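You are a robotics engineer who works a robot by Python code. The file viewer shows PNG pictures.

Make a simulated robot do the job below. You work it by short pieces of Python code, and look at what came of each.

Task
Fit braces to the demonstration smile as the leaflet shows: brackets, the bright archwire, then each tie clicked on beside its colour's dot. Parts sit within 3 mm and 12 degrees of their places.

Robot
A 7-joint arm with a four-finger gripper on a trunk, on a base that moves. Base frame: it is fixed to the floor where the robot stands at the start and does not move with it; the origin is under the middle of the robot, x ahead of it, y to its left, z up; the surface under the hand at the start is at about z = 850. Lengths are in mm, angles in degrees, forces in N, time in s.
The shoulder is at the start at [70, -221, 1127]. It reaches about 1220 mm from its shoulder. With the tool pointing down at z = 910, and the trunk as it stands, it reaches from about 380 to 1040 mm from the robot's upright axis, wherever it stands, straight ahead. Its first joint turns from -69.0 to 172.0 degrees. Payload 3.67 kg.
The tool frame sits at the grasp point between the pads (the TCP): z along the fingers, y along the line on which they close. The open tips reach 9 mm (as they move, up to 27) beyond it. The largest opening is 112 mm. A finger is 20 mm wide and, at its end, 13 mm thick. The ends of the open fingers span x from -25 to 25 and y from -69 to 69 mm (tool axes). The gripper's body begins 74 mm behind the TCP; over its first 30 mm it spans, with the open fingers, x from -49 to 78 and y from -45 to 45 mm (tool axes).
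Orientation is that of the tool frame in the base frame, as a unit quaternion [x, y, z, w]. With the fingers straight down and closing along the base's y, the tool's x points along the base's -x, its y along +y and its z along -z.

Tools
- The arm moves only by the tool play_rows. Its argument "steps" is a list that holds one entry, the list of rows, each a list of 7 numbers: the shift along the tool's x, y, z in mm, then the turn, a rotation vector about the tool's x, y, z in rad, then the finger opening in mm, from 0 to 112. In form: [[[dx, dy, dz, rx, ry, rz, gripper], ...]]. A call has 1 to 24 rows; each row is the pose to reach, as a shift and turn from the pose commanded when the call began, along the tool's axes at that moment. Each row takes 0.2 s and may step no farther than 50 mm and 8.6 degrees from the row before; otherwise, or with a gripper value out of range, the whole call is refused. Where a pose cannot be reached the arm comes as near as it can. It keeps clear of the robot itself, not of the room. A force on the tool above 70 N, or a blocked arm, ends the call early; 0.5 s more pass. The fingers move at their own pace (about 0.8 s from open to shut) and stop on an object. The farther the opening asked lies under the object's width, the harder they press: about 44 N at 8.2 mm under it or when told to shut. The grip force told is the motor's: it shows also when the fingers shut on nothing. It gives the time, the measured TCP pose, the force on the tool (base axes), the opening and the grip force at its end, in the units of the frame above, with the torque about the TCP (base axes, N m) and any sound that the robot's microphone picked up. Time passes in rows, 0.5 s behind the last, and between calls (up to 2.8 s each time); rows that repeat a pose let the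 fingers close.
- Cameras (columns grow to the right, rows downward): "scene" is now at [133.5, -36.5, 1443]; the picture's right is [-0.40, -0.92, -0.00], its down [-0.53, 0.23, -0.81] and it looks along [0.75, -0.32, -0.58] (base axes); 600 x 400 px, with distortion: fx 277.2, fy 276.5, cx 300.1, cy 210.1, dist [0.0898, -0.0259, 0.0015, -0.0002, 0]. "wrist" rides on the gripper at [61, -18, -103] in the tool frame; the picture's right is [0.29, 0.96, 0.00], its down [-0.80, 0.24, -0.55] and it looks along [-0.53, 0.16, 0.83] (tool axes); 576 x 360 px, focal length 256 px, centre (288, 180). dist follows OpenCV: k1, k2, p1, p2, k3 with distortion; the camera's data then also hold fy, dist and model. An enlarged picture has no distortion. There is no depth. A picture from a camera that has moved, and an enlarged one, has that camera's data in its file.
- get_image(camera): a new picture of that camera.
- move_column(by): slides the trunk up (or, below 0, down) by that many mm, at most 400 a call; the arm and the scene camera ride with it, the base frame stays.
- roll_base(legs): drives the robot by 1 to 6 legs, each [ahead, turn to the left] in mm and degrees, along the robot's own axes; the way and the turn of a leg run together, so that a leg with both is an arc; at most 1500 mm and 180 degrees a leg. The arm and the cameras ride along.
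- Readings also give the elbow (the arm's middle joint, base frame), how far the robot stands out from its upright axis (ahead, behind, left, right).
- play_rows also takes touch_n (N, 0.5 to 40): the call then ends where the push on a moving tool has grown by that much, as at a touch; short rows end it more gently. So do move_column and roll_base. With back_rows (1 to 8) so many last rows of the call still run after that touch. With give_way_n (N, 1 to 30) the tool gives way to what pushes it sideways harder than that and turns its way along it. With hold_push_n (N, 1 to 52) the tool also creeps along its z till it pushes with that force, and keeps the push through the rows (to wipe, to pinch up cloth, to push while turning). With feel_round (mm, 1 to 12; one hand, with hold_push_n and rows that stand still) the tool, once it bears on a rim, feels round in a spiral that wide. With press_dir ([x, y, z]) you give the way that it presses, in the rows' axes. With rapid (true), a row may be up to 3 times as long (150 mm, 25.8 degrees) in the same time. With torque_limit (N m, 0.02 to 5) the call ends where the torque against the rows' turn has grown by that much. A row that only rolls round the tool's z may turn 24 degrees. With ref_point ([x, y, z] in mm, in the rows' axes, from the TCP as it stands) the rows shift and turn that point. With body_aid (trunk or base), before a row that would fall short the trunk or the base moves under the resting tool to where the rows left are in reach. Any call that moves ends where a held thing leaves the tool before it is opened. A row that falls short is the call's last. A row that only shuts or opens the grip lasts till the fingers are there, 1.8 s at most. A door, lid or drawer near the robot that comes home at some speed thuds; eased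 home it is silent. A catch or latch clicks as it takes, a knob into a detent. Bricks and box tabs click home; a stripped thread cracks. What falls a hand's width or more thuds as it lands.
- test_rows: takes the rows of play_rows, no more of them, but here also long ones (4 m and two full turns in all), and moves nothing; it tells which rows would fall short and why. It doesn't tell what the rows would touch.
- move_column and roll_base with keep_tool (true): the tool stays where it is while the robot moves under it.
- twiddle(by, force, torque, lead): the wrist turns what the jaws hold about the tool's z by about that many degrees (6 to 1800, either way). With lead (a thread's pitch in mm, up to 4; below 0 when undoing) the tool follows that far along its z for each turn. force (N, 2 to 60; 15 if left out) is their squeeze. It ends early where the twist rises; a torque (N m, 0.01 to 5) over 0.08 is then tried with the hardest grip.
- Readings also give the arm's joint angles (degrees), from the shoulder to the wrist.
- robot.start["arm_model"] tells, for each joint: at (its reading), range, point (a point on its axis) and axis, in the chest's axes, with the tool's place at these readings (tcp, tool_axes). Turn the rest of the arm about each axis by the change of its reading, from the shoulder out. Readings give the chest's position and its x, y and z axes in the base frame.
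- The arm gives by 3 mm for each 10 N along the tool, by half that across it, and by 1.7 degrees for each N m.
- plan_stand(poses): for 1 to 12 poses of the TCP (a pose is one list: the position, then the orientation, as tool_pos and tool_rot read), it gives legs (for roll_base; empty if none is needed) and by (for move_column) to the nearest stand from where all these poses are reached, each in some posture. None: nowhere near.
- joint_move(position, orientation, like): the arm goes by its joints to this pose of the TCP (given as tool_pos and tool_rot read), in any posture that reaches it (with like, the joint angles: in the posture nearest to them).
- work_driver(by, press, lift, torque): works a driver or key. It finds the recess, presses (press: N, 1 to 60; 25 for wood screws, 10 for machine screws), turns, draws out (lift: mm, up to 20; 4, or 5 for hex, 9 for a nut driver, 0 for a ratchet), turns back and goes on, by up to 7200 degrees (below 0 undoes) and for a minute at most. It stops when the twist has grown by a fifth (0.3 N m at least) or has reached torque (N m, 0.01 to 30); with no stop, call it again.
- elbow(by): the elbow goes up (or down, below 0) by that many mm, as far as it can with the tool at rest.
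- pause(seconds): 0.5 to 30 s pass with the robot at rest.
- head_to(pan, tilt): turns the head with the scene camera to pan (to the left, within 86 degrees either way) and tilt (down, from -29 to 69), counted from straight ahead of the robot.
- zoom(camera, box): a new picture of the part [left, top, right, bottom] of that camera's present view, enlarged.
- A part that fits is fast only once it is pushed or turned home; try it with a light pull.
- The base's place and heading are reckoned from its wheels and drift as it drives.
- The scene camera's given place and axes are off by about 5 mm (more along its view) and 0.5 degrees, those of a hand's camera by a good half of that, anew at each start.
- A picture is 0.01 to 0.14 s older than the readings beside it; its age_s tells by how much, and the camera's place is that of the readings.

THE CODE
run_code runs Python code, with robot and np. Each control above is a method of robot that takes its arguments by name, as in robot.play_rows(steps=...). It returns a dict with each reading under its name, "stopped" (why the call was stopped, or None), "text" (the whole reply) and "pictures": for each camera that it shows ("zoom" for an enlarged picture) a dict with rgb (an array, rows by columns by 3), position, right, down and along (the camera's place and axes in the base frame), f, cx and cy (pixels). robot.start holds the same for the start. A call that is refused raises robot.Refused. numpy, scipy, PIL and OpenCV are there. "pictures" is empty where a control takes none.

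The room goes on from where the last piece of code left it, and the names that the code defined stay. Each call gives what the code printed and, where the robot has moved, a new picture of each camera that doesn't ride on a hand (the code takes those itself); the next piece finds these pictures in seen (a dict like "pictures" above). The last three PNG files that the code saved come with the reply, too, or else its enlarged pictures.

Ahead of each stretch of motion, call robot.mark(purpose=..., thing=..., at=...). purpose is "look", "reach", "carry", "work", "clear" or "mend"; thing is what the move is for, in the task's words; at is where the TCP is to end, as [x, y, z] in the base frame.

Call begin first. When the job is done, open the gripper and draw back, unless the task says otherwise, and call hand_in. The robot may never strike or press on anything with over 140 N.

Request:
begin()

```text
The code runs in /workdir/runs/start0.
clock: 0.0
tool_pos: [462.2, -571.1, 1092.7]
tool_rot: [0.0, 1.0, 0.0, 0.0]
contact_force: [-0.4, -0.5, 0.3]
ft_torque: [0.02, -0.01, 0.0]
opening: 111.9
grip_force: 0.1
joint angles: [169.6, 8.4, -41.1, 120.9, 0.8, -45.7, -42.4]
elbow: [189.0, -318.2, 1626.1]
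trunk travel left (down, up): [-575.0, 265.0]
robot x, y, heading: [2.3, -3.8, 0.2]
stands out: [533.0, 280.0, 300.0, 649.0]
chest position: [0.6, -1.1, 1127.1]
chest axes: [[1.0, 0.0, -0.0001], [0.0, 1.0, 0.0005], [0.0001, -0.0005, 1.0]]
head pan, tilt: [-23.3, 35.5]
at 0 s; pictures: scene
```

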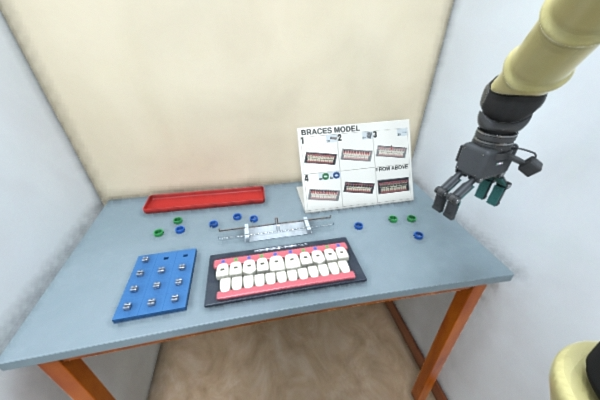

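```python
from PIL import Image
import cv2
def save(p, name):
    Image.fromarray(p['rgb']).save(name)
print(robot.start.keys())
print(robot.start['arm_model'])
z1=robot.zoom(camera='scene', box=[290,112,420,215])['pictures']['zoom']
print({k:v for k,v in z1.items() if k!='rgb'}, z1['rgb'].shape)
z2=robot.zoom(camera='scene', box=[195,205,375,315])['pictures']['zoom']
z3=robot.zoom(camera='scene', box=[100,200,250,330])['pictures']['zoom']
save(z1,'a.png');save(z2,'b.png');save(z3,'c.png')
```

```text
dict_keys(['stopped', 'text', 'clock', 'tool_pos', 'tool_rot', 'contact_force', 'ft_torque', 'opening', 'grip_force', 'joint angles', 'elbow', 'trunk travel left (down, up)', 'robot x, y, heading', 'stands out', 'chest position', 'chest axes', 'head pan, tilt', 'pictures', 'arm_model'])
{'at': [169.6, 8.4, -41.12, 120.95, 0.84, -45.72, -42.4], 'range': [[-66.0, 170.0], [-23.0, 147.0], [-147.0, 147.0], [2.0, 144.0], [-164.0, 164.0], [-115.0, 115.0], [-172.0, 172.0]], 'point': [[69.9, -135.7, 0.2], [69.9, -221.0, 0.2], [97.7, -243.7, 152.0], [189.2, -320.5, 497.8], [289.6, -411.5, 416.8], [462.2, -569.2, 189.0], [462.2, -569.3, 134.0]], 'axis': [[0.0, -1.0, 0.0005], [0.9836, -0.0001, -0.1805], [0.1785, -0.1457, 0.9731], [0.6667, 0.7452, -0.0108], [0.5288, -0.4832, -0.6978], [-0.6744, -0.7384, 0.0003], [0.0002, -0.0005, -1.0]], 'slides': [False, False, False, False, False, False, False], 'tcp': [462.2, -569.4, -32.5], 'tool_axes': [[-1.0, 0.0001, -0.0002], [0.0001, 1.0, -0.0005], [0.0002, -0.0005, -1.0]]}
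{'position': array([ 133.5,  -36.5, 1443. ]), 'right': array([-3.961e-01, -9.182e-01, -4.000e-04]), 'down': array([-0.5331,  0.2303, -0.8141]), 'along': array([ 0.7476, -0.3222, -0.5807]), 'f': 1071.1, 'cx': 91.3, 'cy': 376.6, 'age_s': 0.032} (396, 600, 3)
at 0 s; pictures: a.png, b.png, c.png
```

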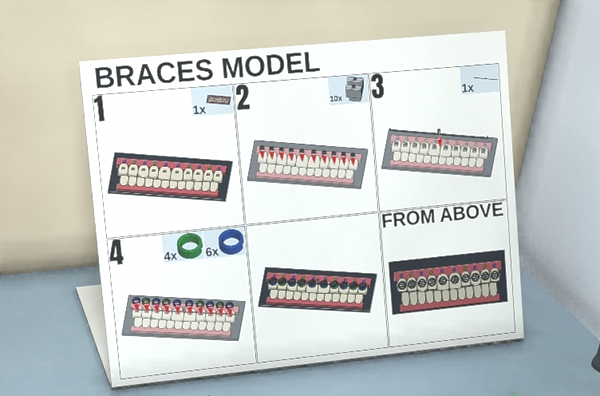

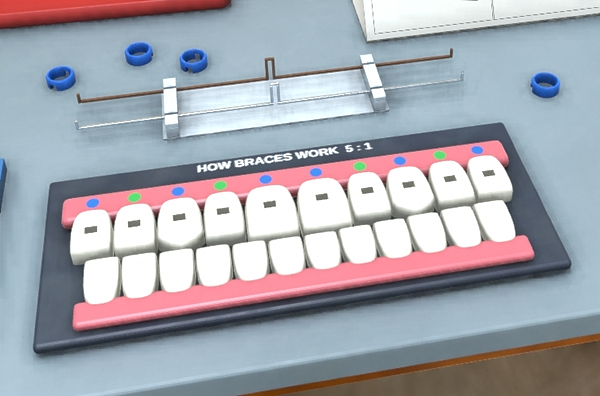

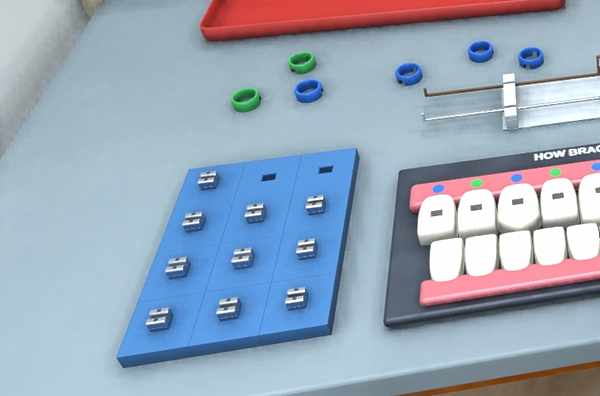

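```python
def zm(cam,box):
    return robot.zoom(camera=cam, box=box)['pictures']['zoom']
def grid(ps,name,cols=2):
    ims=[p['rgb'] if isinstance(p,dict) else p for p in ps]
    h=max(i.shape[0] for i in ims); w=max(i.shape[1] for i in ims)
    rows=(len(ims)+cols-1)//cols
    out=np.zeros((rows*h,cols*w,3),np.uint8)
    for k,i in enumerate(ims):
        out[(k//cols)*h:(k//cols)*h+i.shape[0],(k%cols)*w:(k%cols)*w+i.shape[1]]=i
    Image.fromarray(out).save(name)
ps=[zm('scene',b) for b in ([298,130,344,172],[334,128,380,170],[370,124,416,166],[300,168,346,210],[336,165,382,207],[370,160,416,202])]
grid(ps[:4],'a.png');grid(ps[4:],'b.png')
```

```text
at 0 s; pictures: a.png, b.png
```

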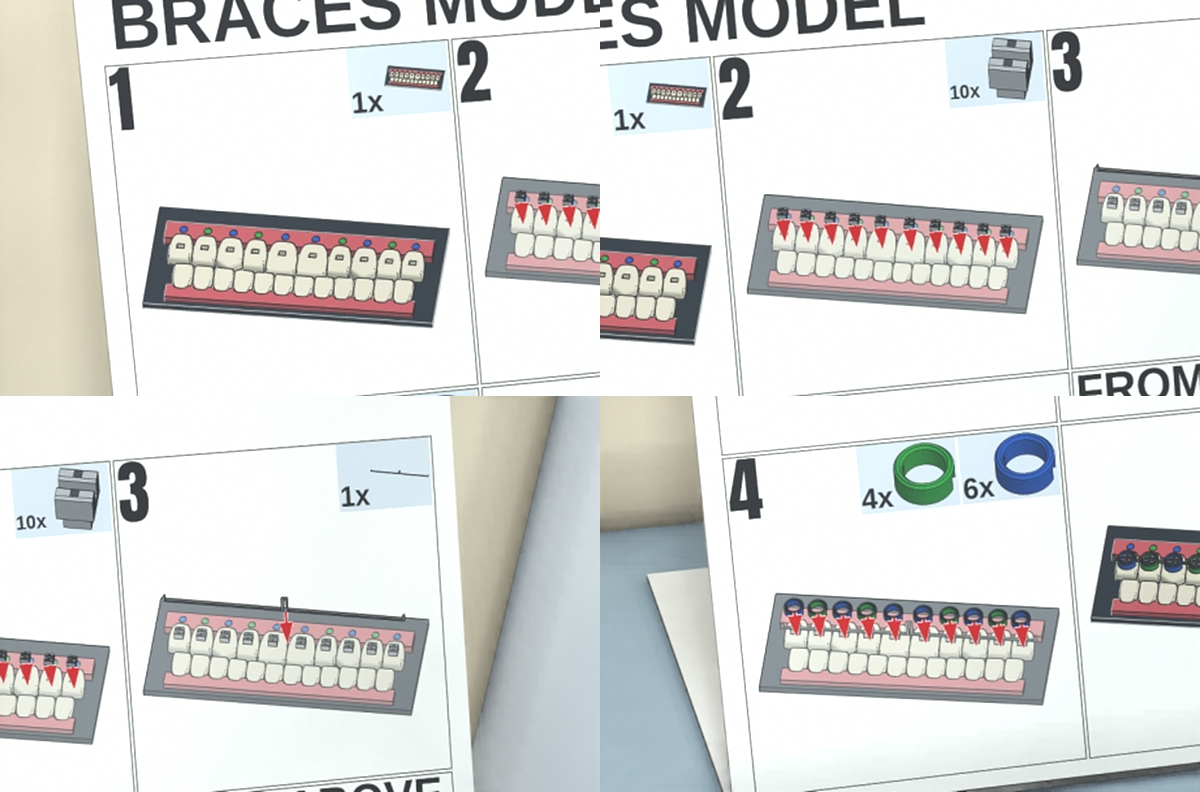

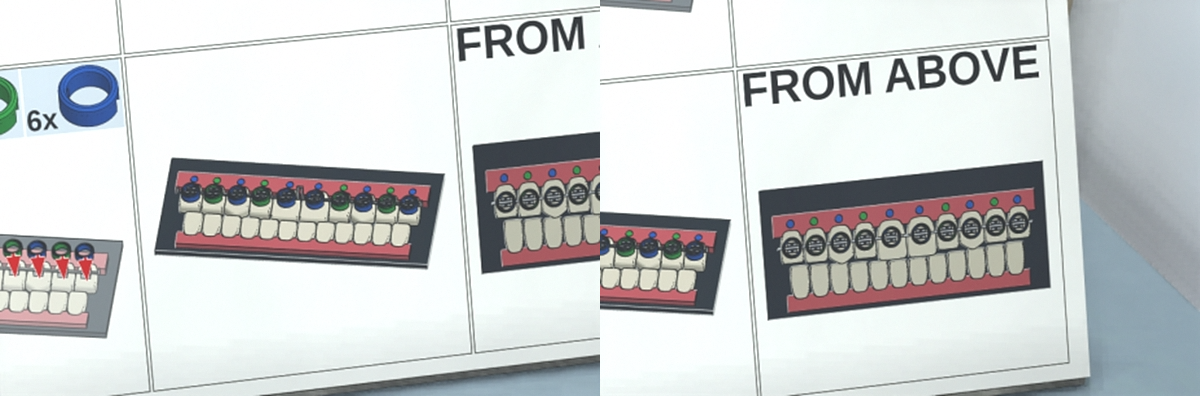

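```python
ps=[zm('scene',b) for b in ([357,130,377,146],[313,168,343,186],[376,174,412,198],[374,140,410,164])]
grid(ps,'a.png')
ps=[zm('scene',b) for b in ([115,285,160,315],[148,212,193,242],[205,207,265,235],[380,210,430,244])]
grid(ps,'b.png')
ps=[zm('scene',b) for b in ([210,215,270,255],[255,210,315,250],[295,208,370,245],[205,245,265,285])]
grid(ps,'c.png')
```

```text
at 0 s; pictures: a.png, b.png, c.png
```

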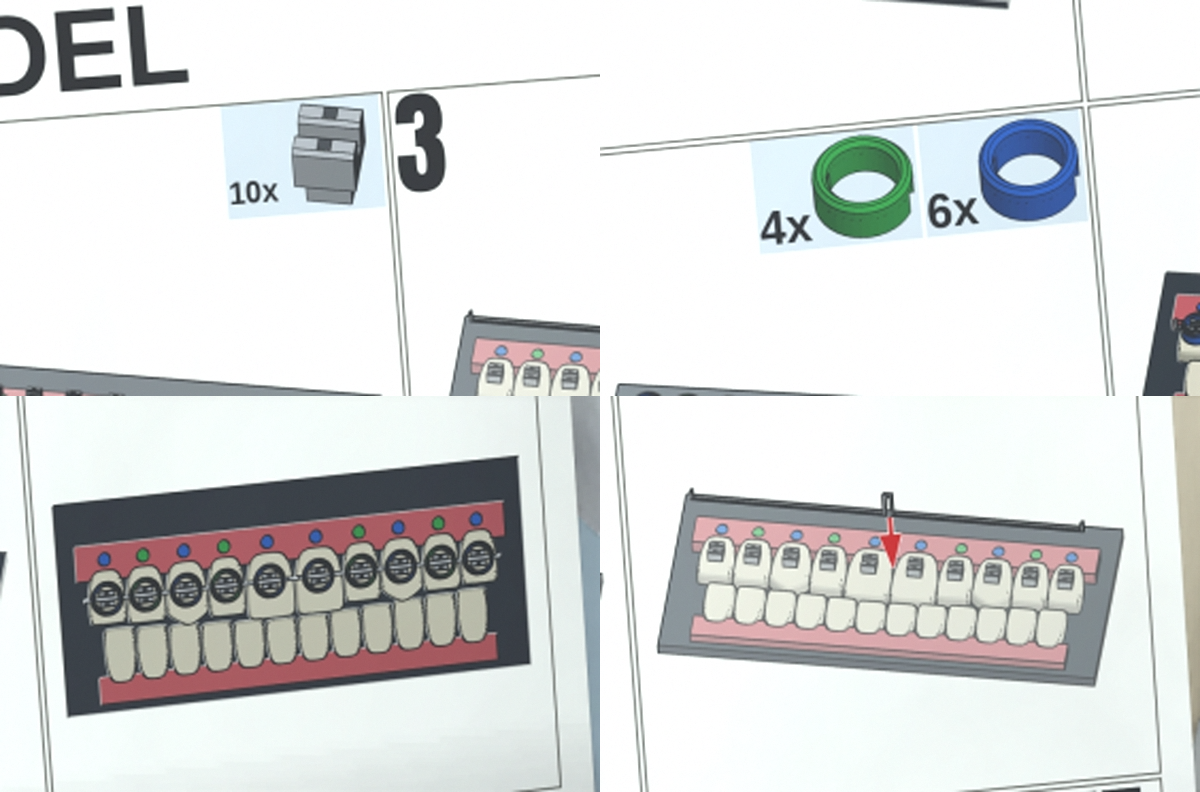

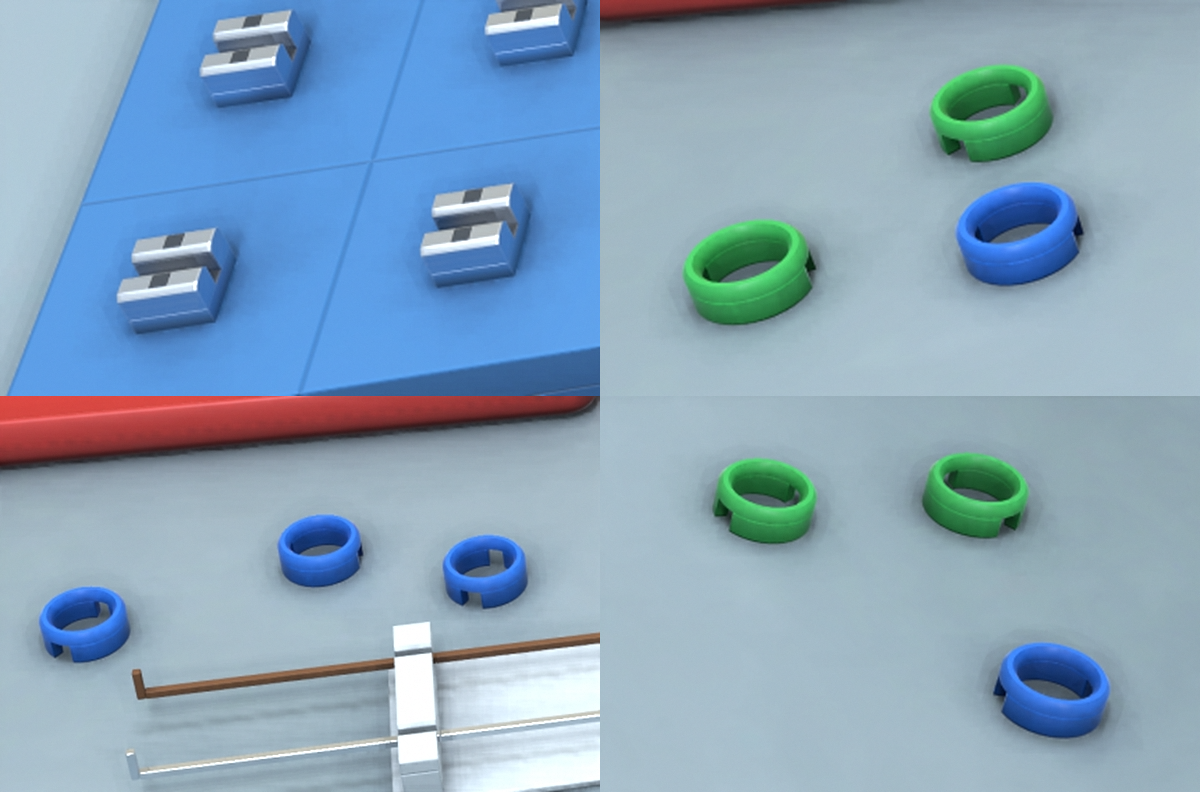

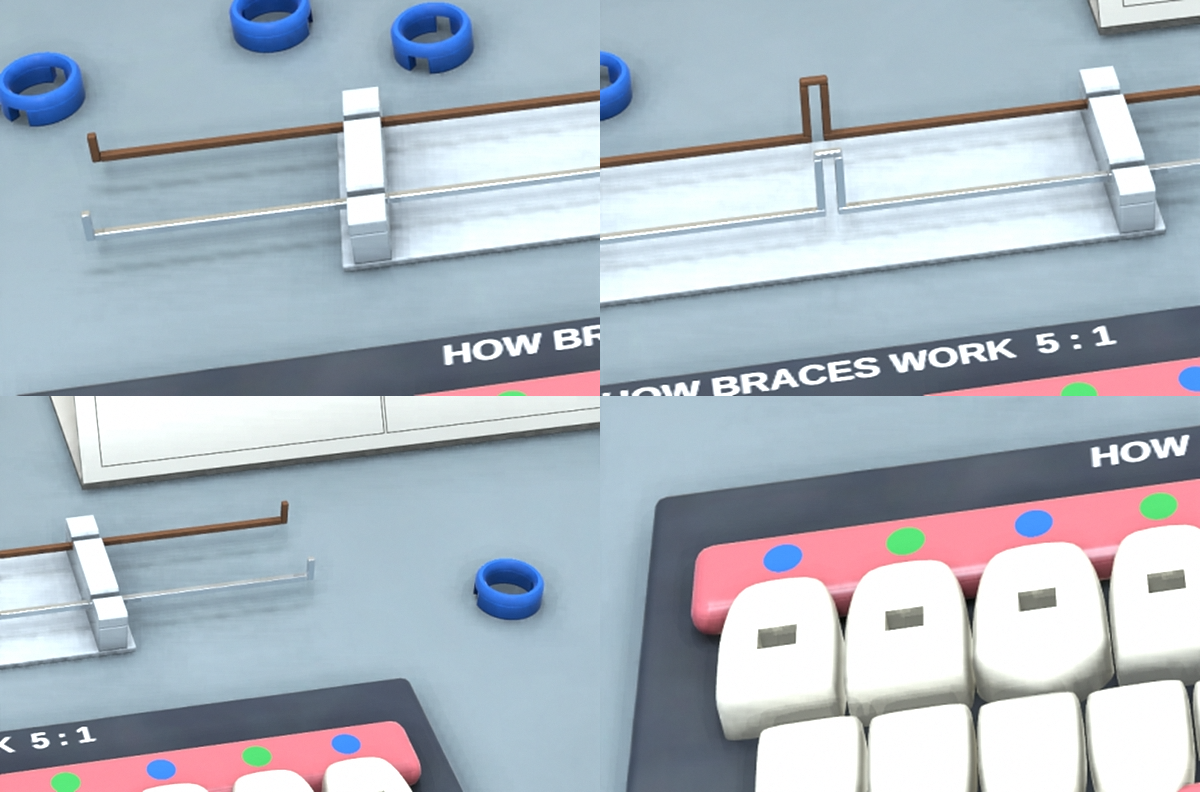

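```python
from scipy.spatial.transform import Rotation as Rot
np.set_printoptions(precision=2,suppress=True,linewidth=160)
def ray(p,u,v):
    if 'dist' in p and p['dist'] is not None:
        K=np.array([[p['f'],0,p['cx']],[0,p.get('fy',p['f']),p['cy']],[0,0,1.]])
        x,y=cv2.undistortPoints(np.array([[[u,v]]],float),K,np.array(p['dist'],float))[0,0]
    else:
        x=(u-p['cx'])/p['f']; y=(v-p['cy'])/p['f']
    d=np.array(p['along'])+x*np.array(p['right'])+y*np.array(p['down'])
    return np.array(p['position'],float), d/np.linalg.norm(d)
def bp(p,u,v,z):
    o,d=ray(p,u,v); return o+d*(z-o[2])/d[2]
def proj(p,X):
    X=np.atleast_2d(X)-np.array(p['position'])
    c=np.stack([X@p['right'],X@p['down'],X@p['along']],1)
    return np.stack([p['cx']+p['f']*c[:,0]/c[:,2],p['cy']+p['f']*c[:,1]/c[:,2]],1)
print({k:v for k,v in robot.start['pictures']['scene'].items() if k!='rgb'})
print(robot.start['pictures'].keys())
for n,(u,v) in dict(bl=(33,352),br=(571,268),tr=(501,123),tl=(51,183)).items(): print(n,bp(z2,u,v,855))
socks=[(91,229),(134,223),(179,217),(223,211),(268,204),(321,197),(367,190),(408,184),(449,178),(488,173)]
for u,v in socks: print('sock',bp(z2,u,v,880))
for u,v in [(207,178),(192,218),(177,265),(159,316),(254,211),(242,255),(228,306),(316,202),(306,245),(296,296)]: print('br',bp(z3,u,v,872))
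for u,v in [(268,177),(325,169)]: print('hole',bp(z3,u,v,862))
for u,v in [(188,169),(358,149),(331,325),(117,358)]: print('tray',bp(z3,u,v,862))
S=robot.start['pictures']['scene']
for u,v in [(159,232),(177,220),(180,229),(213,223),(237,216),(254,218),(358,225),(393,218),(411,218),(418,235)]: print('tie',bp(S,u,v,858))
for u,v in [(78,127),(275,103),(462,80)]: print('wire',bp(z2,u,v,872))
for u,v in [(0,365),(514,273),(104,201),(304,212),(413,201)]: print('table',bp(S,u,v,850))
w=robot.get_image(camera='wrist')['pictures']['wrist']
print({k:v for k,v in w.items() if k!='rgb'})
save(w,'a.png')
save(zm('scene',[420,120,560,230]),'b.png')
```

```text
{'position': array([ 133.5,  -36.5, 1443. ]), 'right': array([-0.4 , -0.92, -0.  ]), 'down': array([-0.53,  0.23, -0.81]), 'along': array([ 0.75, -0.32, -0.58]), 'f': 277.2, 'cx': 300.1, 'cy': 210.1, 'fy': 276.5, 'dist': array([ 0.09, -0.03,  0.  , -0.  ,  0.  ]), 'model': 'radial', 'age_s': 0.032}
dict_keys(['scene', 'wrist'])
bl [611.34  10.16 855.  ]
br [ 520.9 -396.6  855. ]
tr [ 695.36 -436.13  855.  ]
tl [783.59 -29.23 855.  ]
sock [690.38 -50.86 880.  ]
sock [683.1  -83.95 880.  ]
sock [ 675.08 -118.99  880.  ]
sock [ 667.26 -153.78  880.  ]
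sock [ 660.07 -190.2   880.  ]
sock [ 650.12 -233.34  880.  ]
sock [ 642.34 -271.81  880.  ]
sock [ 635.03 -306.54  880.  ]
sock [ 627.61 -341.77  880.  ]
sock [ 619.71 -375.33  880.  ]
br [825.4  135.99 872.  ]
br [777.21 147.54 872.  ]
br [725.55 157.72 872.  ]
br [676.16 168.8  872.  ]
br [764.42  97.26 872.  ]
br [715.47 107.98 872.  ]
br [664.84 119.14 872.  ]
br [753.93  45.88 872.  ]
br [705.48  57.81 872.  ]
br [653.59  69.08 872.  ]
hole [816.15  86.22 862.  ]
hole [805.97  35.91 862.  ]
tray [857.73 155.76 862.  ]
tray [822.04   3.72 862.  ]
tray [622.62  47.41 862.  ]
tray [656.57 199.75 862.  ]
tie [955.38 102.66 858.  ]
tie [999.99  47.   858.  ]
tie [944.82  41.5  858.  ]
tie [934.55 -60.77 858.  ]
tie [ 941.82 -143.46  858.  ]
tie [ 906.78 -194.77  858.  ]
tie [ 729.95 -505.74  858.  ]
tie [ 715.95 -637.78  858.  ]
tie [ 692.02 -693.87  858.  ]
tie [ 612.55 -651.57  858.  ]
wire [828.92 -63.67 872.  ]
wire [ 789.38 -242.01  872.  ]
wire [ 749.7  -422.51  872.  ]
table [647.5  390.43 850.  ]
table [ 399.06 -780.62  850.  ]
table [1241.53  281.36  850.  ]
table [ 880.3  -373.85  850.  ]
table [ 781.75 -784.07  850.  ]
{'position': array([ 401.7, -587.6, 1197.5]), 'right': array([-0.29,  0.96,  0.  ]), 'down': array([0.8 , 0.24, 0.55]), 'along': array([ 0.53,  0.16, -0.83]), 'f': 256.1, 'cx': 288.0, 'cy': 180.0, 'age_s': 0.027}
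at 0 s; pictures: a.png, b.png
```

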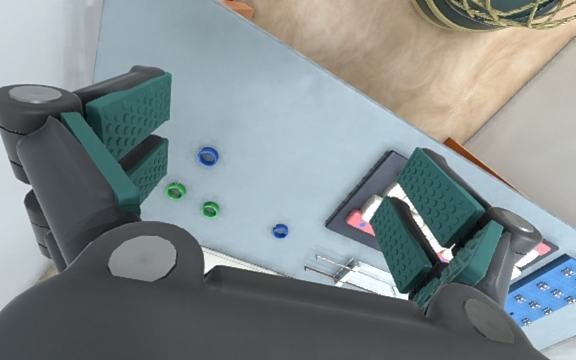

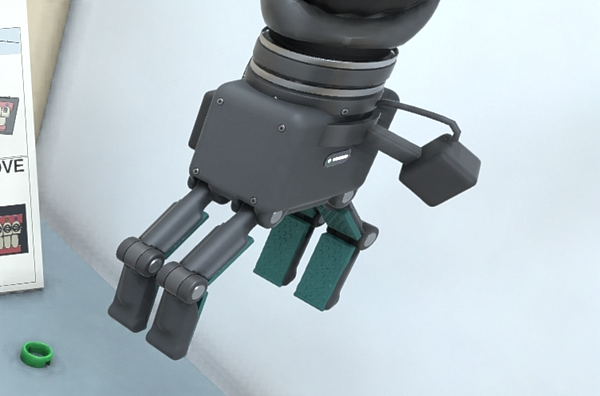

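```python
g1=zm('scene',[425,160,525,226])
g2=zm('wrist',[20,40,260,240]); g3=zm('wrist',[330,130,570,330])
save(g1,'a.png');grid([g2,g3],'b.png')
g4=zm('wrist',[150,135,310,245]); save(g4,'c.png')
for g in (g1,g2,g3,g4): print({k:v for k,v in g.items() if k!='rgb'},g['rgb'].shape)
print(robot.start['text'])
```

```text
{'position': array([ 133.5,  -36.5, 1443. ]), 'right': array([-0.4 , -0.92, -0.  ]), 'down': array([-0.53,  0.23, -0.81]), 'along': array([ 0.75, -0.32, -0.58]), 'f': 1688.7, 'cx': -729.8, 'cy': 300.9, 'age_s': 0.032} (396, 600, 3)
{'position': array([ 401.7, -587.6, 1197.5]), 'right': array([-0.29,  0.96,  0.  ]), 'down': array([0.8 , 0.24, 0.55]), 'along': array([ 0.53,  0.16, -0.83]), 'f': 461.0, 'cx': 518.4, 'cy': 252.0, 'age_s': 0.027} (360, 576, 3)
{'position': array([ 401.7, -587.6, 1197.5]), 'right': array([-0.29,  0.96,  0.  ]), 'down': array([0.8 , 0.24, 0.55]), 'along': array([ 0.53,  0.16, -0.83]), 'f': 461.0, 'cx': 57.6, 'cy': 90.0, 'age_s': 0.027} (360, 576, 3)
{'position': array([ 401.7, -587.6, 1197.5]), 'right': array([-0.29,  0.96,  0.  ]), 'down': array([0.8 , 0.24, 0.55]), 'along': array([ 0.53,  0.16, -0.83]), 'f': 838.3, 'cx': 477.8, 'cy': 147.3, 'age_s': 0.027} (360, 576, 3)
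clock: 0.0
tool_pos: [462.2, -571.1, 1092.7]
tool_rot: [0.0, 1.0, 0.0, 0.0]
contact_force: [-0.4, -0.5, 0.3]
ft_torque: [0.02, -0.01, 0.0]
opening: 111.9
grip_force: 0.1
joint angles: [169.6, 8.4, -41.1, 120.9, 0.8, -45.7, -42.4]
elbow: [189.0, -318.2, 1626.1]
trunk travel left (down, up): [-575.0, 265.0]
robot x, y, heading: [2.3, -3.8, 0.2]
stands out: [533.0, 280.0, 300.0, 649.0]
chest position: [0.6, -1.1, 1127.1]
chest axes: [[1.0, 0.0, -0.0001], [0.0, 1.0, 0.0005], [0.0001, -0.0005, 1.0]]
head pan, tilt: [-23.3, 35.5]
at 0 s; pictures: a.png, b.png, c.png
```

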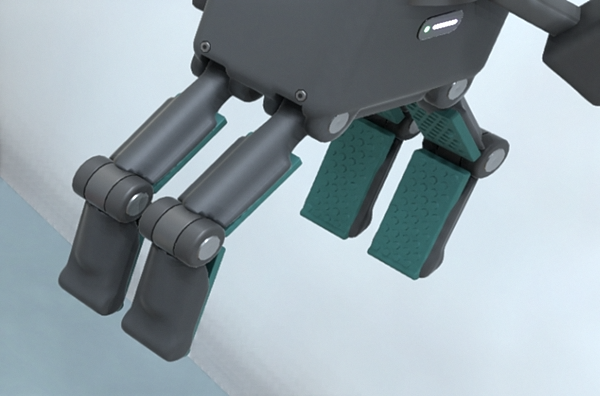

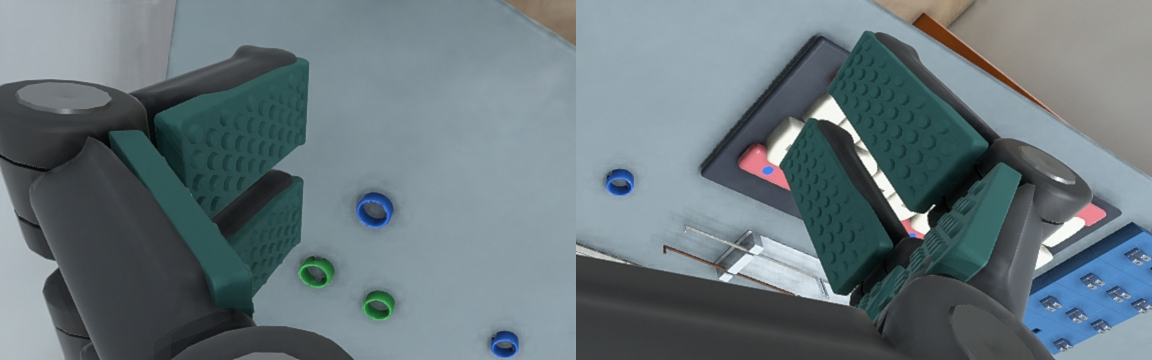

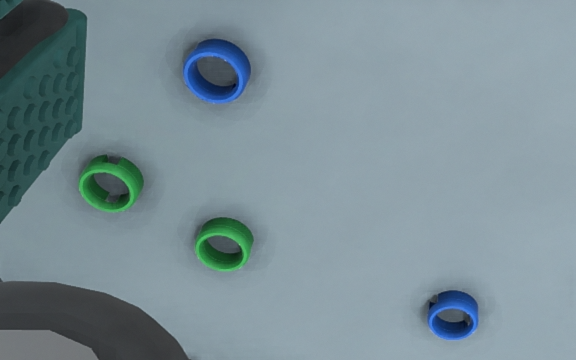

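```python
import time
np.set_printoptions(precision=4,suppress=True,linewidth=160)
print(repr(robot.start['tool_pos']),repr(robot.start['tool_rot']), w['right'],w['down'],w['along'])
r=robot.get_image(camera='wrist'); print(r.keys(), r['text'])
np.set_printoptions(precision=2,suppress=True,linewidth=160)
def Rq(q): return Rot.from_quat(q).as_matrix()
P0=np.array(robot.start['tool_pos']);R0=Rq(robot.start['tool_rot'])
for g,pts,y in ((g2,[(308,60),(305,143),(303,178),(300,238)],-56),(g3,[(292,31),(252,88),(234,120),(204,165)],56)):
    for u,v in pts:
        o,d=ray(g,u,v); o=R0.T@(o-P0); d=R0.T@d
        print(o+d*(y-o[1])/d[1])
def Ryaw(a):
    # tool z down, tool x at heading a (deg)
    a=np.radians(a); x=np.array([np.cos(a),np.sin(a),0]); z=np.array([0,0,-1.]); return np.stack([x,np.cross(z,x),z],1)
def quat(R): return Rot.from_matrix(R).as_quat().tolist()
for yaw in (257.5,77.5):
    poses=[list(p)+quat(Ryaw(yaw)) for p in ([825,136,890],[676,169,890],[654,69,890],[690,-51,905],[620,-375,905],[1000,47,880],[955,103,880],[692,-694,880],[612,-652,880],[1000,47,960])]
    print(robot.plan_stand(poses=poses)['text'])
```

```text
[462.2, -571.1, 1092.7] [0.0, 1.0, 0.0, 0.0] [-0.2879  0.9576  0.0006] [0.7972 0.2394 0.5542] [ 0.5305  0.16   -0.8325]
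dict_keys(['stopped', 'text', 'taken', 'pictures']) taken
[ 25.92 -56.     6.71]
[  5.26 -56.     7.21]
[ -4.6  -56.     6.93]
[-23.86 -56.     6.72]
[27.31 56.    1.45]
[ 8.24 56.    2.72]
[-2.67 56.    1.7 ]
[-21.47  56.     2.16]
legs: [[0.0, 26.6], [167.7, 0.0], [0.0, -26.6]]
by: 0.0
legs: [[0.0, 26.6], [167.7, 0.0], [0.0, -26.6]]
by: 0.0
at 0 s; pictures: scene
```

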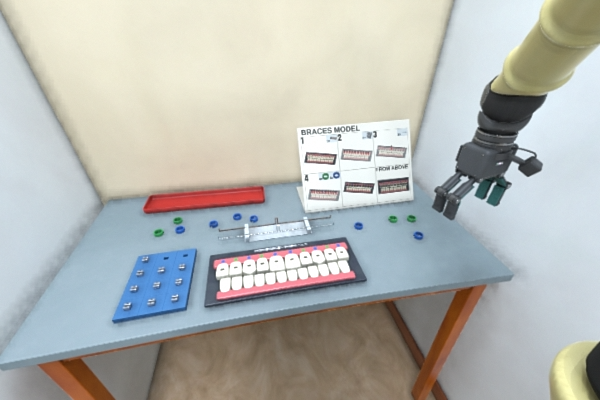

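```python
def row_to(P,R,P0,R0,g):
    return list(R0.T@(np.array(P,float)-P0))+list(Rot.from_matrix(R0.T@R).as_rotvec())+[g]
for p in ([825,136,890],[825,136,950],[676,169,890],[654,69,890],[690,-51,905],[620,-375,905],[1000,47,880],[955,103,880],[942,-143,880],[692,-694,880],[612,-652,880],[1000,47,960]):
    rows=[row_to([p[0],p[1],1000],Ryaw(257.5),P0,R0,40),row_to(p,Ryaw(257.5),P0,R0,40)]
    print(p, robot.test_rows(steps=[rows])['text'].replace('\n',' | '), '||', robot.plan_stand(poses=[list(p)+quat(Ryaw(257.5))])['text'].replace('\n',' '))
```

```text
[825, 136, 890] every row is in reach || legs: [[75.0, 0.0]] by: 0.0
[825, 136, 950] every row is in reach || legs: [[75.0, 0.0]] by: 0.0
[676, 169, 890] every row is in reach || legs: [] by: 0.0
[654, 69, 890] every row is in reach || legs: [] by: 0.0
[690, -51, 905] every row is in reach || legs: [] by: 0.0
[620, -375, 905] every row is in reach || legs: [] by: 0.0
[1000, 47, 880] every row is in reach || legs: [[0.0, 26.6], [167.7, 0.0], [0.0, -26.6]] by: 0.0
[955, 103, 880] every row is in reach || legs: [[150.0, 0.0]] by: 0.0
[942, -143, 880] every row is in reach || legs: [[75.0, 0.0]] by: 0.0
[692, -694, 880] every row is in reach || legs: [] by: 0.0
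[612, -652, 880] every row is in reach || legs: [] by: 0.0
[1000, 47, 960] every row is in reach || legs: [[0.0, 26.6], [167.7, 0.0], [0.0, -26.6]] by: 0.0
at 0 s; pictures: scene
```

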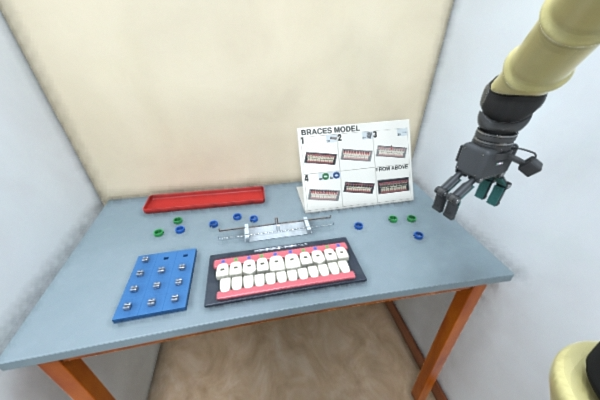

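```python
import pickle
ST={'P':P0.copy(),'R':R0.copy(),'g':112.0,'r':robot.start}
LOG=[]
def upd(r):
    ST['P']=np.array(r['tool_pos'],float); ST['R']=Rq(r['tool_rot']); ST['r']=r
    LOG.append({k:v for k,v in r.items() if k!='pictures'})
    return r
def yaw_of(R): return np.degrees(np.arctan2(R[1,0],R[0,0]))%360
def brief(r):
    R=Rq(r['tool_rot'])
    extra=[l for l in r['text'].split('\n') if not l.startswith(('clock','tool_','contact_force','ft_torque','opening','grip_force','joint angles','elbow','trunk','robot x','stands','chest','head pan'))]
    print('t',r['clock'],'P',r['tool_pos'],'yaw %.2f'%yaw_of(R),'tilt',np.degrees(R[:2,2]).round(2),'F',r['contact_force'],'T',r['ft_torque'],'open',r['opening'],'gf',r['grip_force'],'stop',r['stopped'],extra)
def curve(pts,blend):
    pts=[np.array(p,float) for p in pts]; out=[pts[0]]
    for i in range(1,len(pts)-1):
        a,b,c=pts[i-1],pts[i],pts[i+1]
        la,lc=np.linalg.norm(b-a),np.linalg.norm(c-b)
        if la<1e-6 or lc<1e-6: continue
        bl=blend[i-1] if hasattr(blend,'__len__') else blend
        p0=b+(a-b)*min(bl,la*0.5)/la; p2=b+(c-b)*min(bl,lc*0.5)/lc
        for t in np.linspace(0,1,15): out.append((1-t)**2*p0+2*t*(1-t)*b+t*t*p2)
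    out.append(pts[-1]); out=np.array(out)
    s=np.r_[0,np.cumsum(np.linalg.norm(np.diff(out,axis=0),axis=1))]
    return out,s
def mkrows(wps,R1=None,g1=None,step=42,rstep=7.5,blend=40,rspan=(0,1),gspan=(0,1),nmin=2,yawturn=None):
    P,R,g0=ST['P'],ST['R'],ST['g']
    R1=R if R1 is None else R1; g1=g0 if g1 is None else g1
    c,s=curve([P]+list(wps),blend); L=s[-1]
    rv=Rot.from_matrix(R.T@R1).as_rotvec()
    def ease(t,a=0.3):
        v=1/(1-a); return np.where(t<a,v*t*t/(2*a),np.where(t>1-a,1-v*(1-t)**2/(2*a),v*(t-a/2)))
    for n in range(nmin,60):
        t=np.arange(1,n+1)/n; e=ease(t)
        pos=np.stack([np.interp(e*L,s,c[:,k]) for k in range(3)],1)
        fr=ease(np.clip((t-rspan[0])/(rspan[1]-rspan[0]),0,1),0.2)
        fg=np.clip((t-gspan[0])/(gspan[1]-gspan[0]),0,1)
        if np.max(np.diff(np.r_[0,e*L]))<=step and np.degrees(np.linalg.norm(rv))*np.max(np.diff(np.r_[0,fr]))<=rstep: break
    return [[float(x) for x in list(R.T@(pos[i]-P))+list(rv*fr[i])+[g0+(g1-g0)*fg[i]]] for i in range(n)]
def play(rows,show=True,**kw):
    r=upd(robot.play_rows(steps=[rows],**kw)); ST['g']=rows[-1][6]
    if show: brief(r)
    return r
def go(wps,R1=None,g1=None,play_kw={},**kw):
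    rows=mkrows(wps,R1,g1,**kw); assert len(rows)<=24,len(rows)
    return play(rows,**play_kw)
def hires(cam,box,k):
    W,H=(576,360) if cam=='wrist' else (600,396)
    tw,th=W/k*0.999,H/k*0.999
    l,t,r_,b=box
    fw,fh=(576,360) if cam=='wrist' else (600,400)
    nx=int(np.ceil((r_-l)/(tw-2))); ny=int(np.ceil((b-t)/(th-2)))
    xs=np.linspace(l,max(l,r_-tw),nx) if nx>1 else [(l+r_-tw)/2]; ys=np.linspace(t,max(t,b-th),ny) if ny>1 else [(t+b-th)/2]
    tiles=[]
    for y in ys:
        for x in xs:
            x=min(max(x,0),fw-tw); y=min(max(y,0),fh-th)
            tiles.append(zm(cam,[float(x),float(y),float(x+tw),float(y+th)]))
    f=np.median([p['f'] for p in tiles])
    ext=np.array([[(0-p['cx'])/p['f'],(0-p['cy'])/p['f'],(p['rgb'].shape[1]-1-p['cx'])/p['f'],(p['rgb'].shape[0]-1-p['cy'])/p['f']] for p in tiles])
    x0,y0,x1,y1=ext[:,0].min(),ext[:,1].min(),ext[:,2].max(),ext[:,3].max()
    Wo,Ho=int((x1-x0)*f)+1,int((y1-y0)*f)+1; cx,cy=-x0*f,-y0*f
    acc=np.zeros((Ho,Wo,3),np.float32); wt=np.zeros((Ho,Wo),np.float32)
    for p in tiles:
        s=f/p['f']; M=np.array([[s,0,cx-s*p['cx']],[0,s,cy-s*p['cy']]])
        acc+=cv2.warpAffine(p['rgb'].astype(np.float32),M,(Wo,Ho),flags=cv2.INTER_LINEAR)
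        wt+=cv2.warpAffine(np.ones(p['rgb'].shape[:2],np.float32),M,(Wo,Ho),flags=cv2.INTER_LINEAR)
    out=dict(tiles[0]); out.update(rgb=np.clip(acc/np.maximum(wt,1e-3)[...,None],0,255).astype(np.uint8),f=f,cx=cx,cy=cy,P=ST['P'].copy(),R=ST['R'].copy(),open=ST['r']['opening'],cam=cam)
    return out
t0=time.time()
V={}
V['w0']=hires('wrist',[0,0,576,360],4)
V['s0']=hires('scene',[100,195,440,330],6)
print(time.time()-t0,V['w0']['rgb'].shape,V['s0']['rgb'].shape)
robot.mark(purpose='reach',thing='first bracket',at=[654,69,895])
r=go([[570,-410,1030]],Ryaw(220),75)
print(r['pictures'].keys())
V['wA']=hires('wrist',[0,0,576,360],4)
Image.fromarray(V['wA']['rgb']).resize((1152,720),Image.LANCZOS).save('a.png')
save(V['s0'],'b.png')
```

```text
13.894714117050171 (1441, 2305, 3) (807, 2013, 3)
t 1.9 P [569.4, -409.4, 1030.4] yaw 219.88 tilt [0. 0.] F [-0.2, -0.2, 0.4] T [0.01, -0.04, -0.01] open 74.8 gf 0.2 stop None ["joints allow a turn about the tool's z of: [90.0, -170.0]"]
dict_keys([])
at 2 s; pictures: scene, a.png
```

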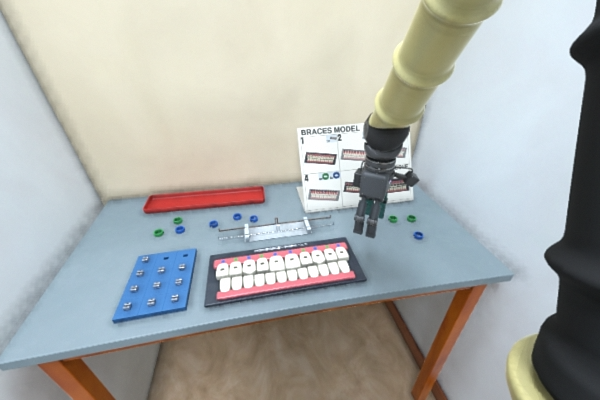

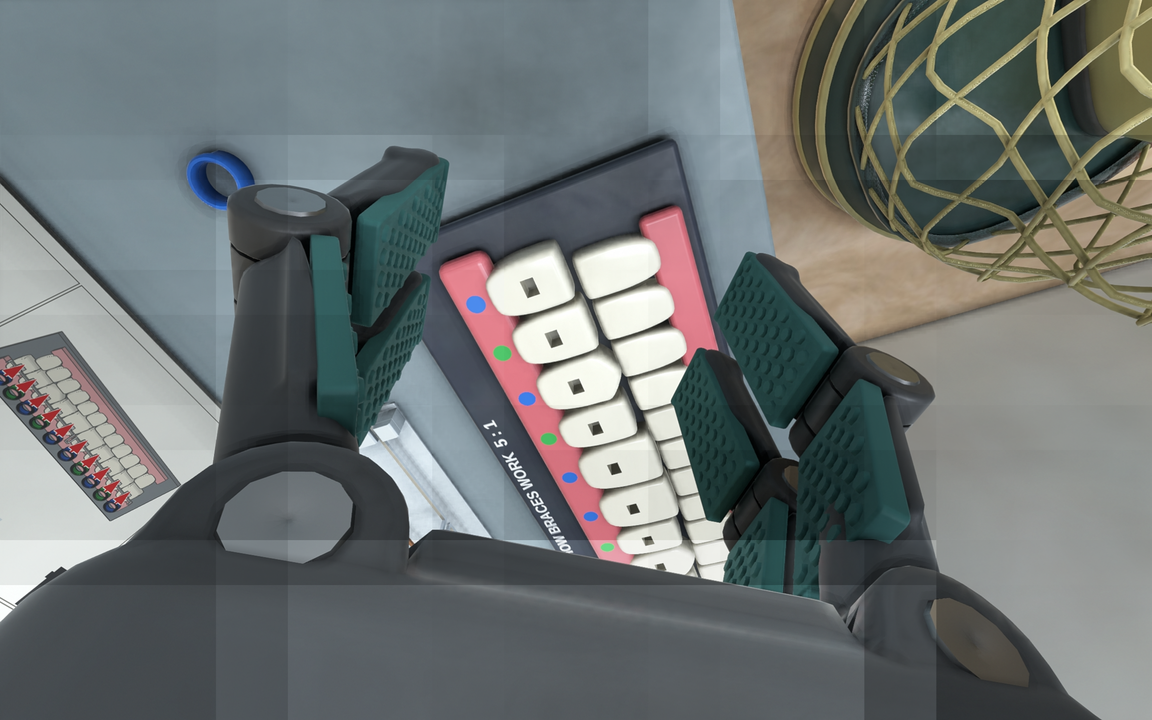

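```python
V['sA']=hires('scene',[335,185,405,245],6)
r=go([[648,-200,985]],Ryaw(257.5),56)
print(r['joint angles'],r['chest position'])
V['wB']=hires('wrist',[100,0,480,320],5)
im=Image.fromarray(V['wB']['rgb']); print(im.size); im.resize((im.size[0]//2,im.size[1]//2),Image.LANCZOS).save('a.png')
```

```text
t 4.0 P [649.8, -199.0, 984.2] yaw 257.50 tilt [-0.25 -0.05] F [0.4, -0.9, 1.1] T [0.03, 0.0, -0.02] open 55.4 gf 0.1 stop None ["joints allow a turn about the tool's z of: [70.0, -150.0]"]
[152.9, 0.1, 2.9, 116.9, -2.7, -36.3, -72.8] [0.8, -0.9, 1127.1]
(1902, 1601)
at 4 s; pictures: scene, a.png
```

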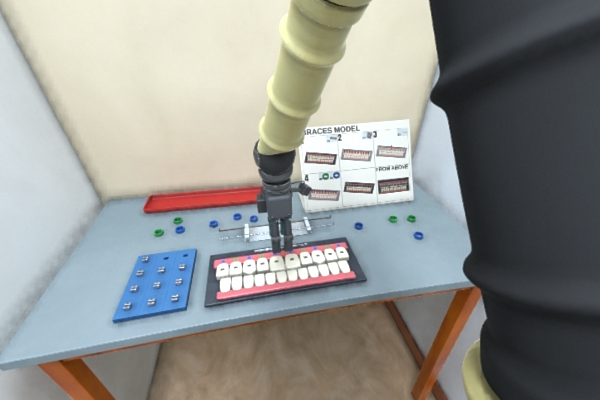

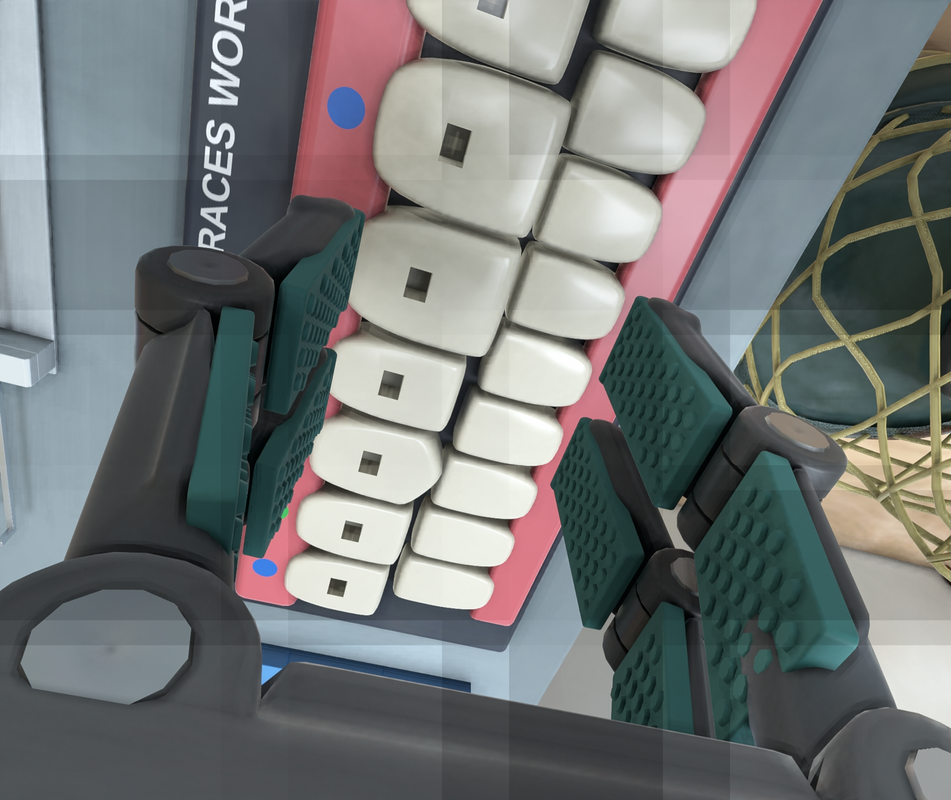

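```python
from scipy.ndimage import map_coordinates, gaussian_filter, gaussian_filter1d
from scipy.optimize import least_squares
V['sB']=hires('scene',[250,205,315,265],6)
def tri(obs):
    A=np.zeros((3,3));b=np.zeros(3)
    for p,u,v in obs:
        o,d=ray(p,u,v); M=np.eye(3)-np.outer(d,d); A+=M;b+=M@o
    X=np.linalg.solve(A,b)
    return X,[float(np.linalg.norm(np.cross(X-ray(p,u,v)[0],ray(p,u,v)[1]))) for p,u,v in obs]
print(tri([(V['wA'],614*2,469*2),(V['wB'],456*2,144*2)]))
print(tri([(V['wA'],633*2,508*2),(V['wB'],417*2,285*2)]))
print(tri([(V['wA'],648*2,541*2),(V['wB'],391*2,385*2)]))
print(tri([(z2,321,197),(V['wB'],456*2,144*2)]))
print(tri([(z2,91,229),(V['wB'],338*2,587*2)]))
print(tri([(z2,488,173),(V['wA'],530*2,288*2)]))
def crop(p,c,h=60,s=4):
    x,y=c; M=np.array([[s,0,(h-x)*s],[0,s,(h-y)*s]],float)
    return cv2.warpAffine(p['rgb'],M,(int(2*h*s),int(2*h*s)),flags=cv2.INTER_CUBIC)
grid([crop(V['wB'],(2*u,2*v),60,3) for u,v in [(456,144),(417,285),(391,385),(338,587)]]+[crop(V['wA'],(2*u,2*v),45,4) for u,v in [(530,288),(614,469)]],'a.png',3)
for k in ('w0','wA','wB'):
    p=V[k]; print(k,p['R'].T@(p['position']-p['P']), (p['R'].T@np.stack([p['right'],p['down'],p['along']],1)).round(4).tolist())
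save(V['sB'],'b.png')
```

```text
(array([ 654.17, -233.38,  884.2 ]), [0.6262053882718533, 0.6262053882716683])
(array([ 664.24, -189.79,  882.35]), [0.4041482273283418, 0.4041482273284951])
(array([ 672.3 , -153.24,  884.67]), [0.30778189576904824, 0.30778189576880066])
(array([ 653.1 , -233.2 ,  877.53]), [1.2103989020478043, 1.2103989020478887])
(array([693.57, -49.48, 880.56]), [3.0080176614998937, 3.0080176614997813])
(array([ 621.88, -374.96,  880.07]), [1.9149553029782629, 1.9149553029781385])
w0 [  60.5  -16.5 -104.8] [[0.2879, -0.7972, -0.5305], [0.9576, 0.2394, 0.16], [-0.0006, -0.5542, 0.8325]]
wA [  60.    -18.94 -104.1 ] [[0.2892, -0.7964, -0.5312], [0.9573, 0.2401, 0.1613], [-0.001, -0.5552, 0.8317]]
wB [  60.8   -15.88 -104.65] [[0.2874, -0.7988, -0.5286], [0.9578, 0.2391, 0.1594], [-0.0009, -0.5521, 0.8337]]
at 4 s; pictures: a.png, b.png
```

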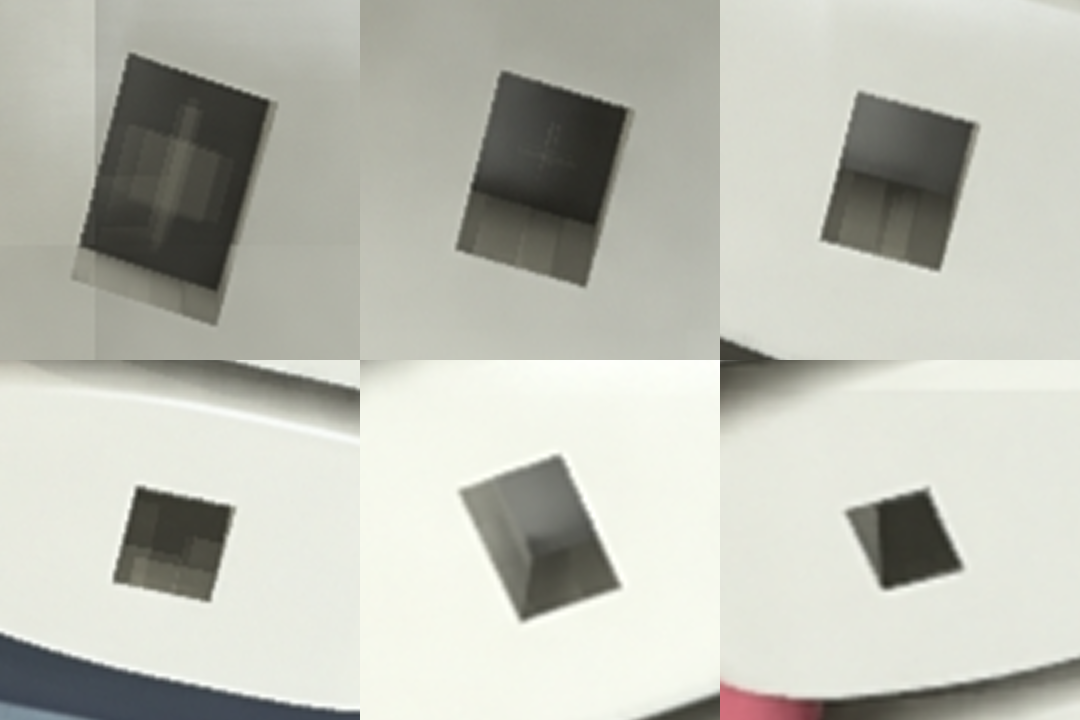

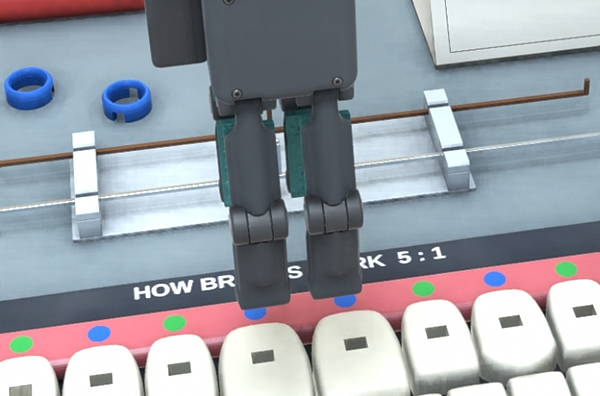

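```python
CMD=np.array([648.6,-200.6,984.6])
r=go([[660,-20,975],[657,70,945]],Ryaw(257.5),32,blend=80)
print(r['joint angles'],r['chest position'])
V['wC']=hires('wrist',[100,0,480,320],5)
V['sC']=hires('scene',[100,225,230,330],6)
im=Image.fromarray(V['wC']['rgb']); print(im.size); im.resize((im.size[0]//2,im.size[1]//2),Image.LANCZOS).save('a.png')
save(V['sC'],'b.png')
p=V['wC']; print(p['R'].T@(p['position']-p['P']))
```

```text
t 6.5 P [654.8, 67.9, 946.6] yaw 257.34 tilt [ 0.3 -0.2] F [-0.2, -0.3, -1.2] T [0.0, -0.02, -0.05] open 32.2 gf 0.0 stop None ["joints allow a turn about the tool's z of: [0.0, -170.0]"]
[146.6, -13.4, 23.4, 107.0, -4.3, -37.3, -47.3] [0.7, -0.7, 1127.1]
(1902, 1601)
[  59.9   -17.41 -104.37]
at 6 s; pictures: scene, a.png, b.png
```

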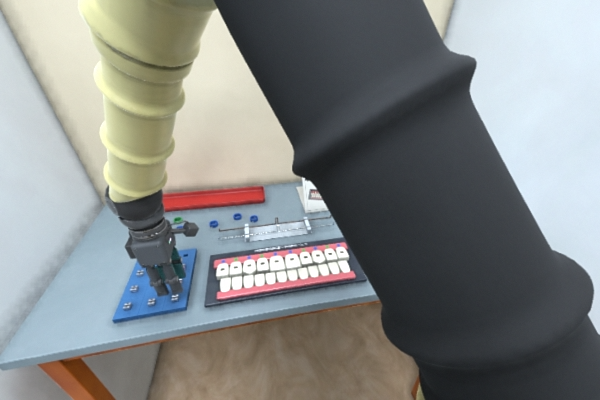

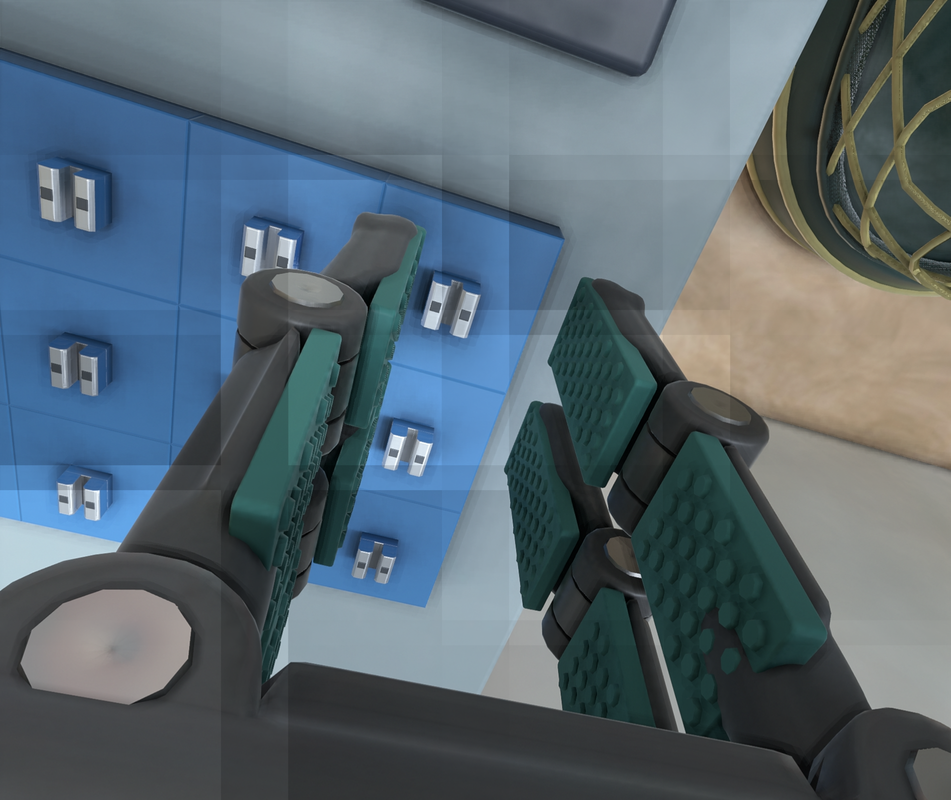

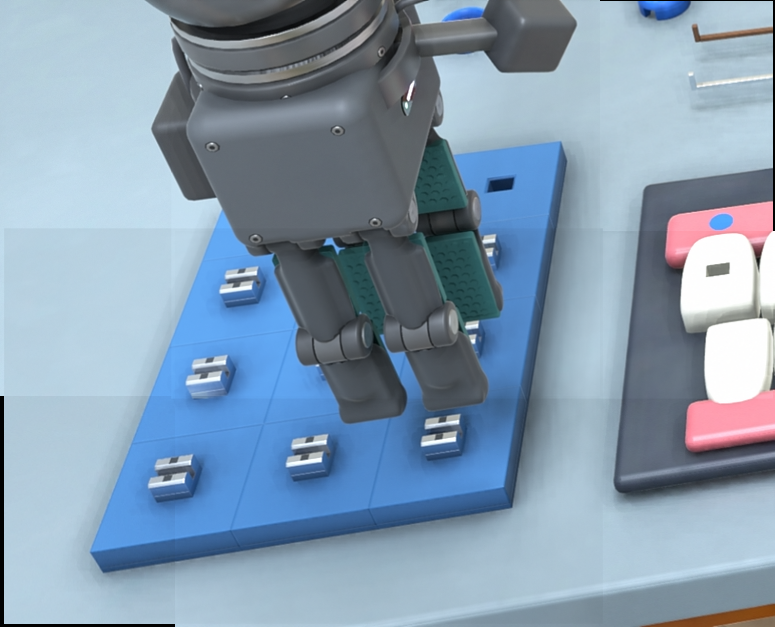

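```python
p=V['wC']
def gridimg(img,x0,y0,s,stepv=10):
    img=img.copy()
    for k in range(int(np.ceil(x0/stepv))*stepv,int(x0+img.shape[1]/s),stepv):
        X=int(round((k-x0)*s)); cv2.line(img,(X,0),(X,6),(255,255,0),1)
        if k%(2*stepv)==0: cv2.putText(img,str(k),(X-12,18),cv2.FONT_HERSHEY_SIMPLEX,0.35,(255,255,0),1)
    for k in range(int(np.ceil(y0/stepv))*stepv,int(y0+img.shape[0]/s),stepv):
        Y=int(round((k-y0)*s)); cv2.line(img,(0,Y),(6,Y),(255,255,0),1)
        if k%(2*stepv)==0: cv2.putText(img,str(k),(8,Y+4),cv2.FONT_HERSHEY_SIMPLEX,0.35,(255,255,0),1)
    return img
def cropg(p,c,h=60,s=4,stepv=10): return gridimg(crop(p,c,h,s),c[0]-h,c[1]-h,s,stepv)
grid([cropg(p,(900,610),100,5),],'a.png',1)
grid([cropg(p,(150,390),100,5),],'b.png',1)
grid([cropg(V['sC'],(443,437),40,12),cropg(V['sC'],(173,478),40,12)],'c.png',2)
```

```text
at 6 s; pictures: a.png, b.png, c.png
```

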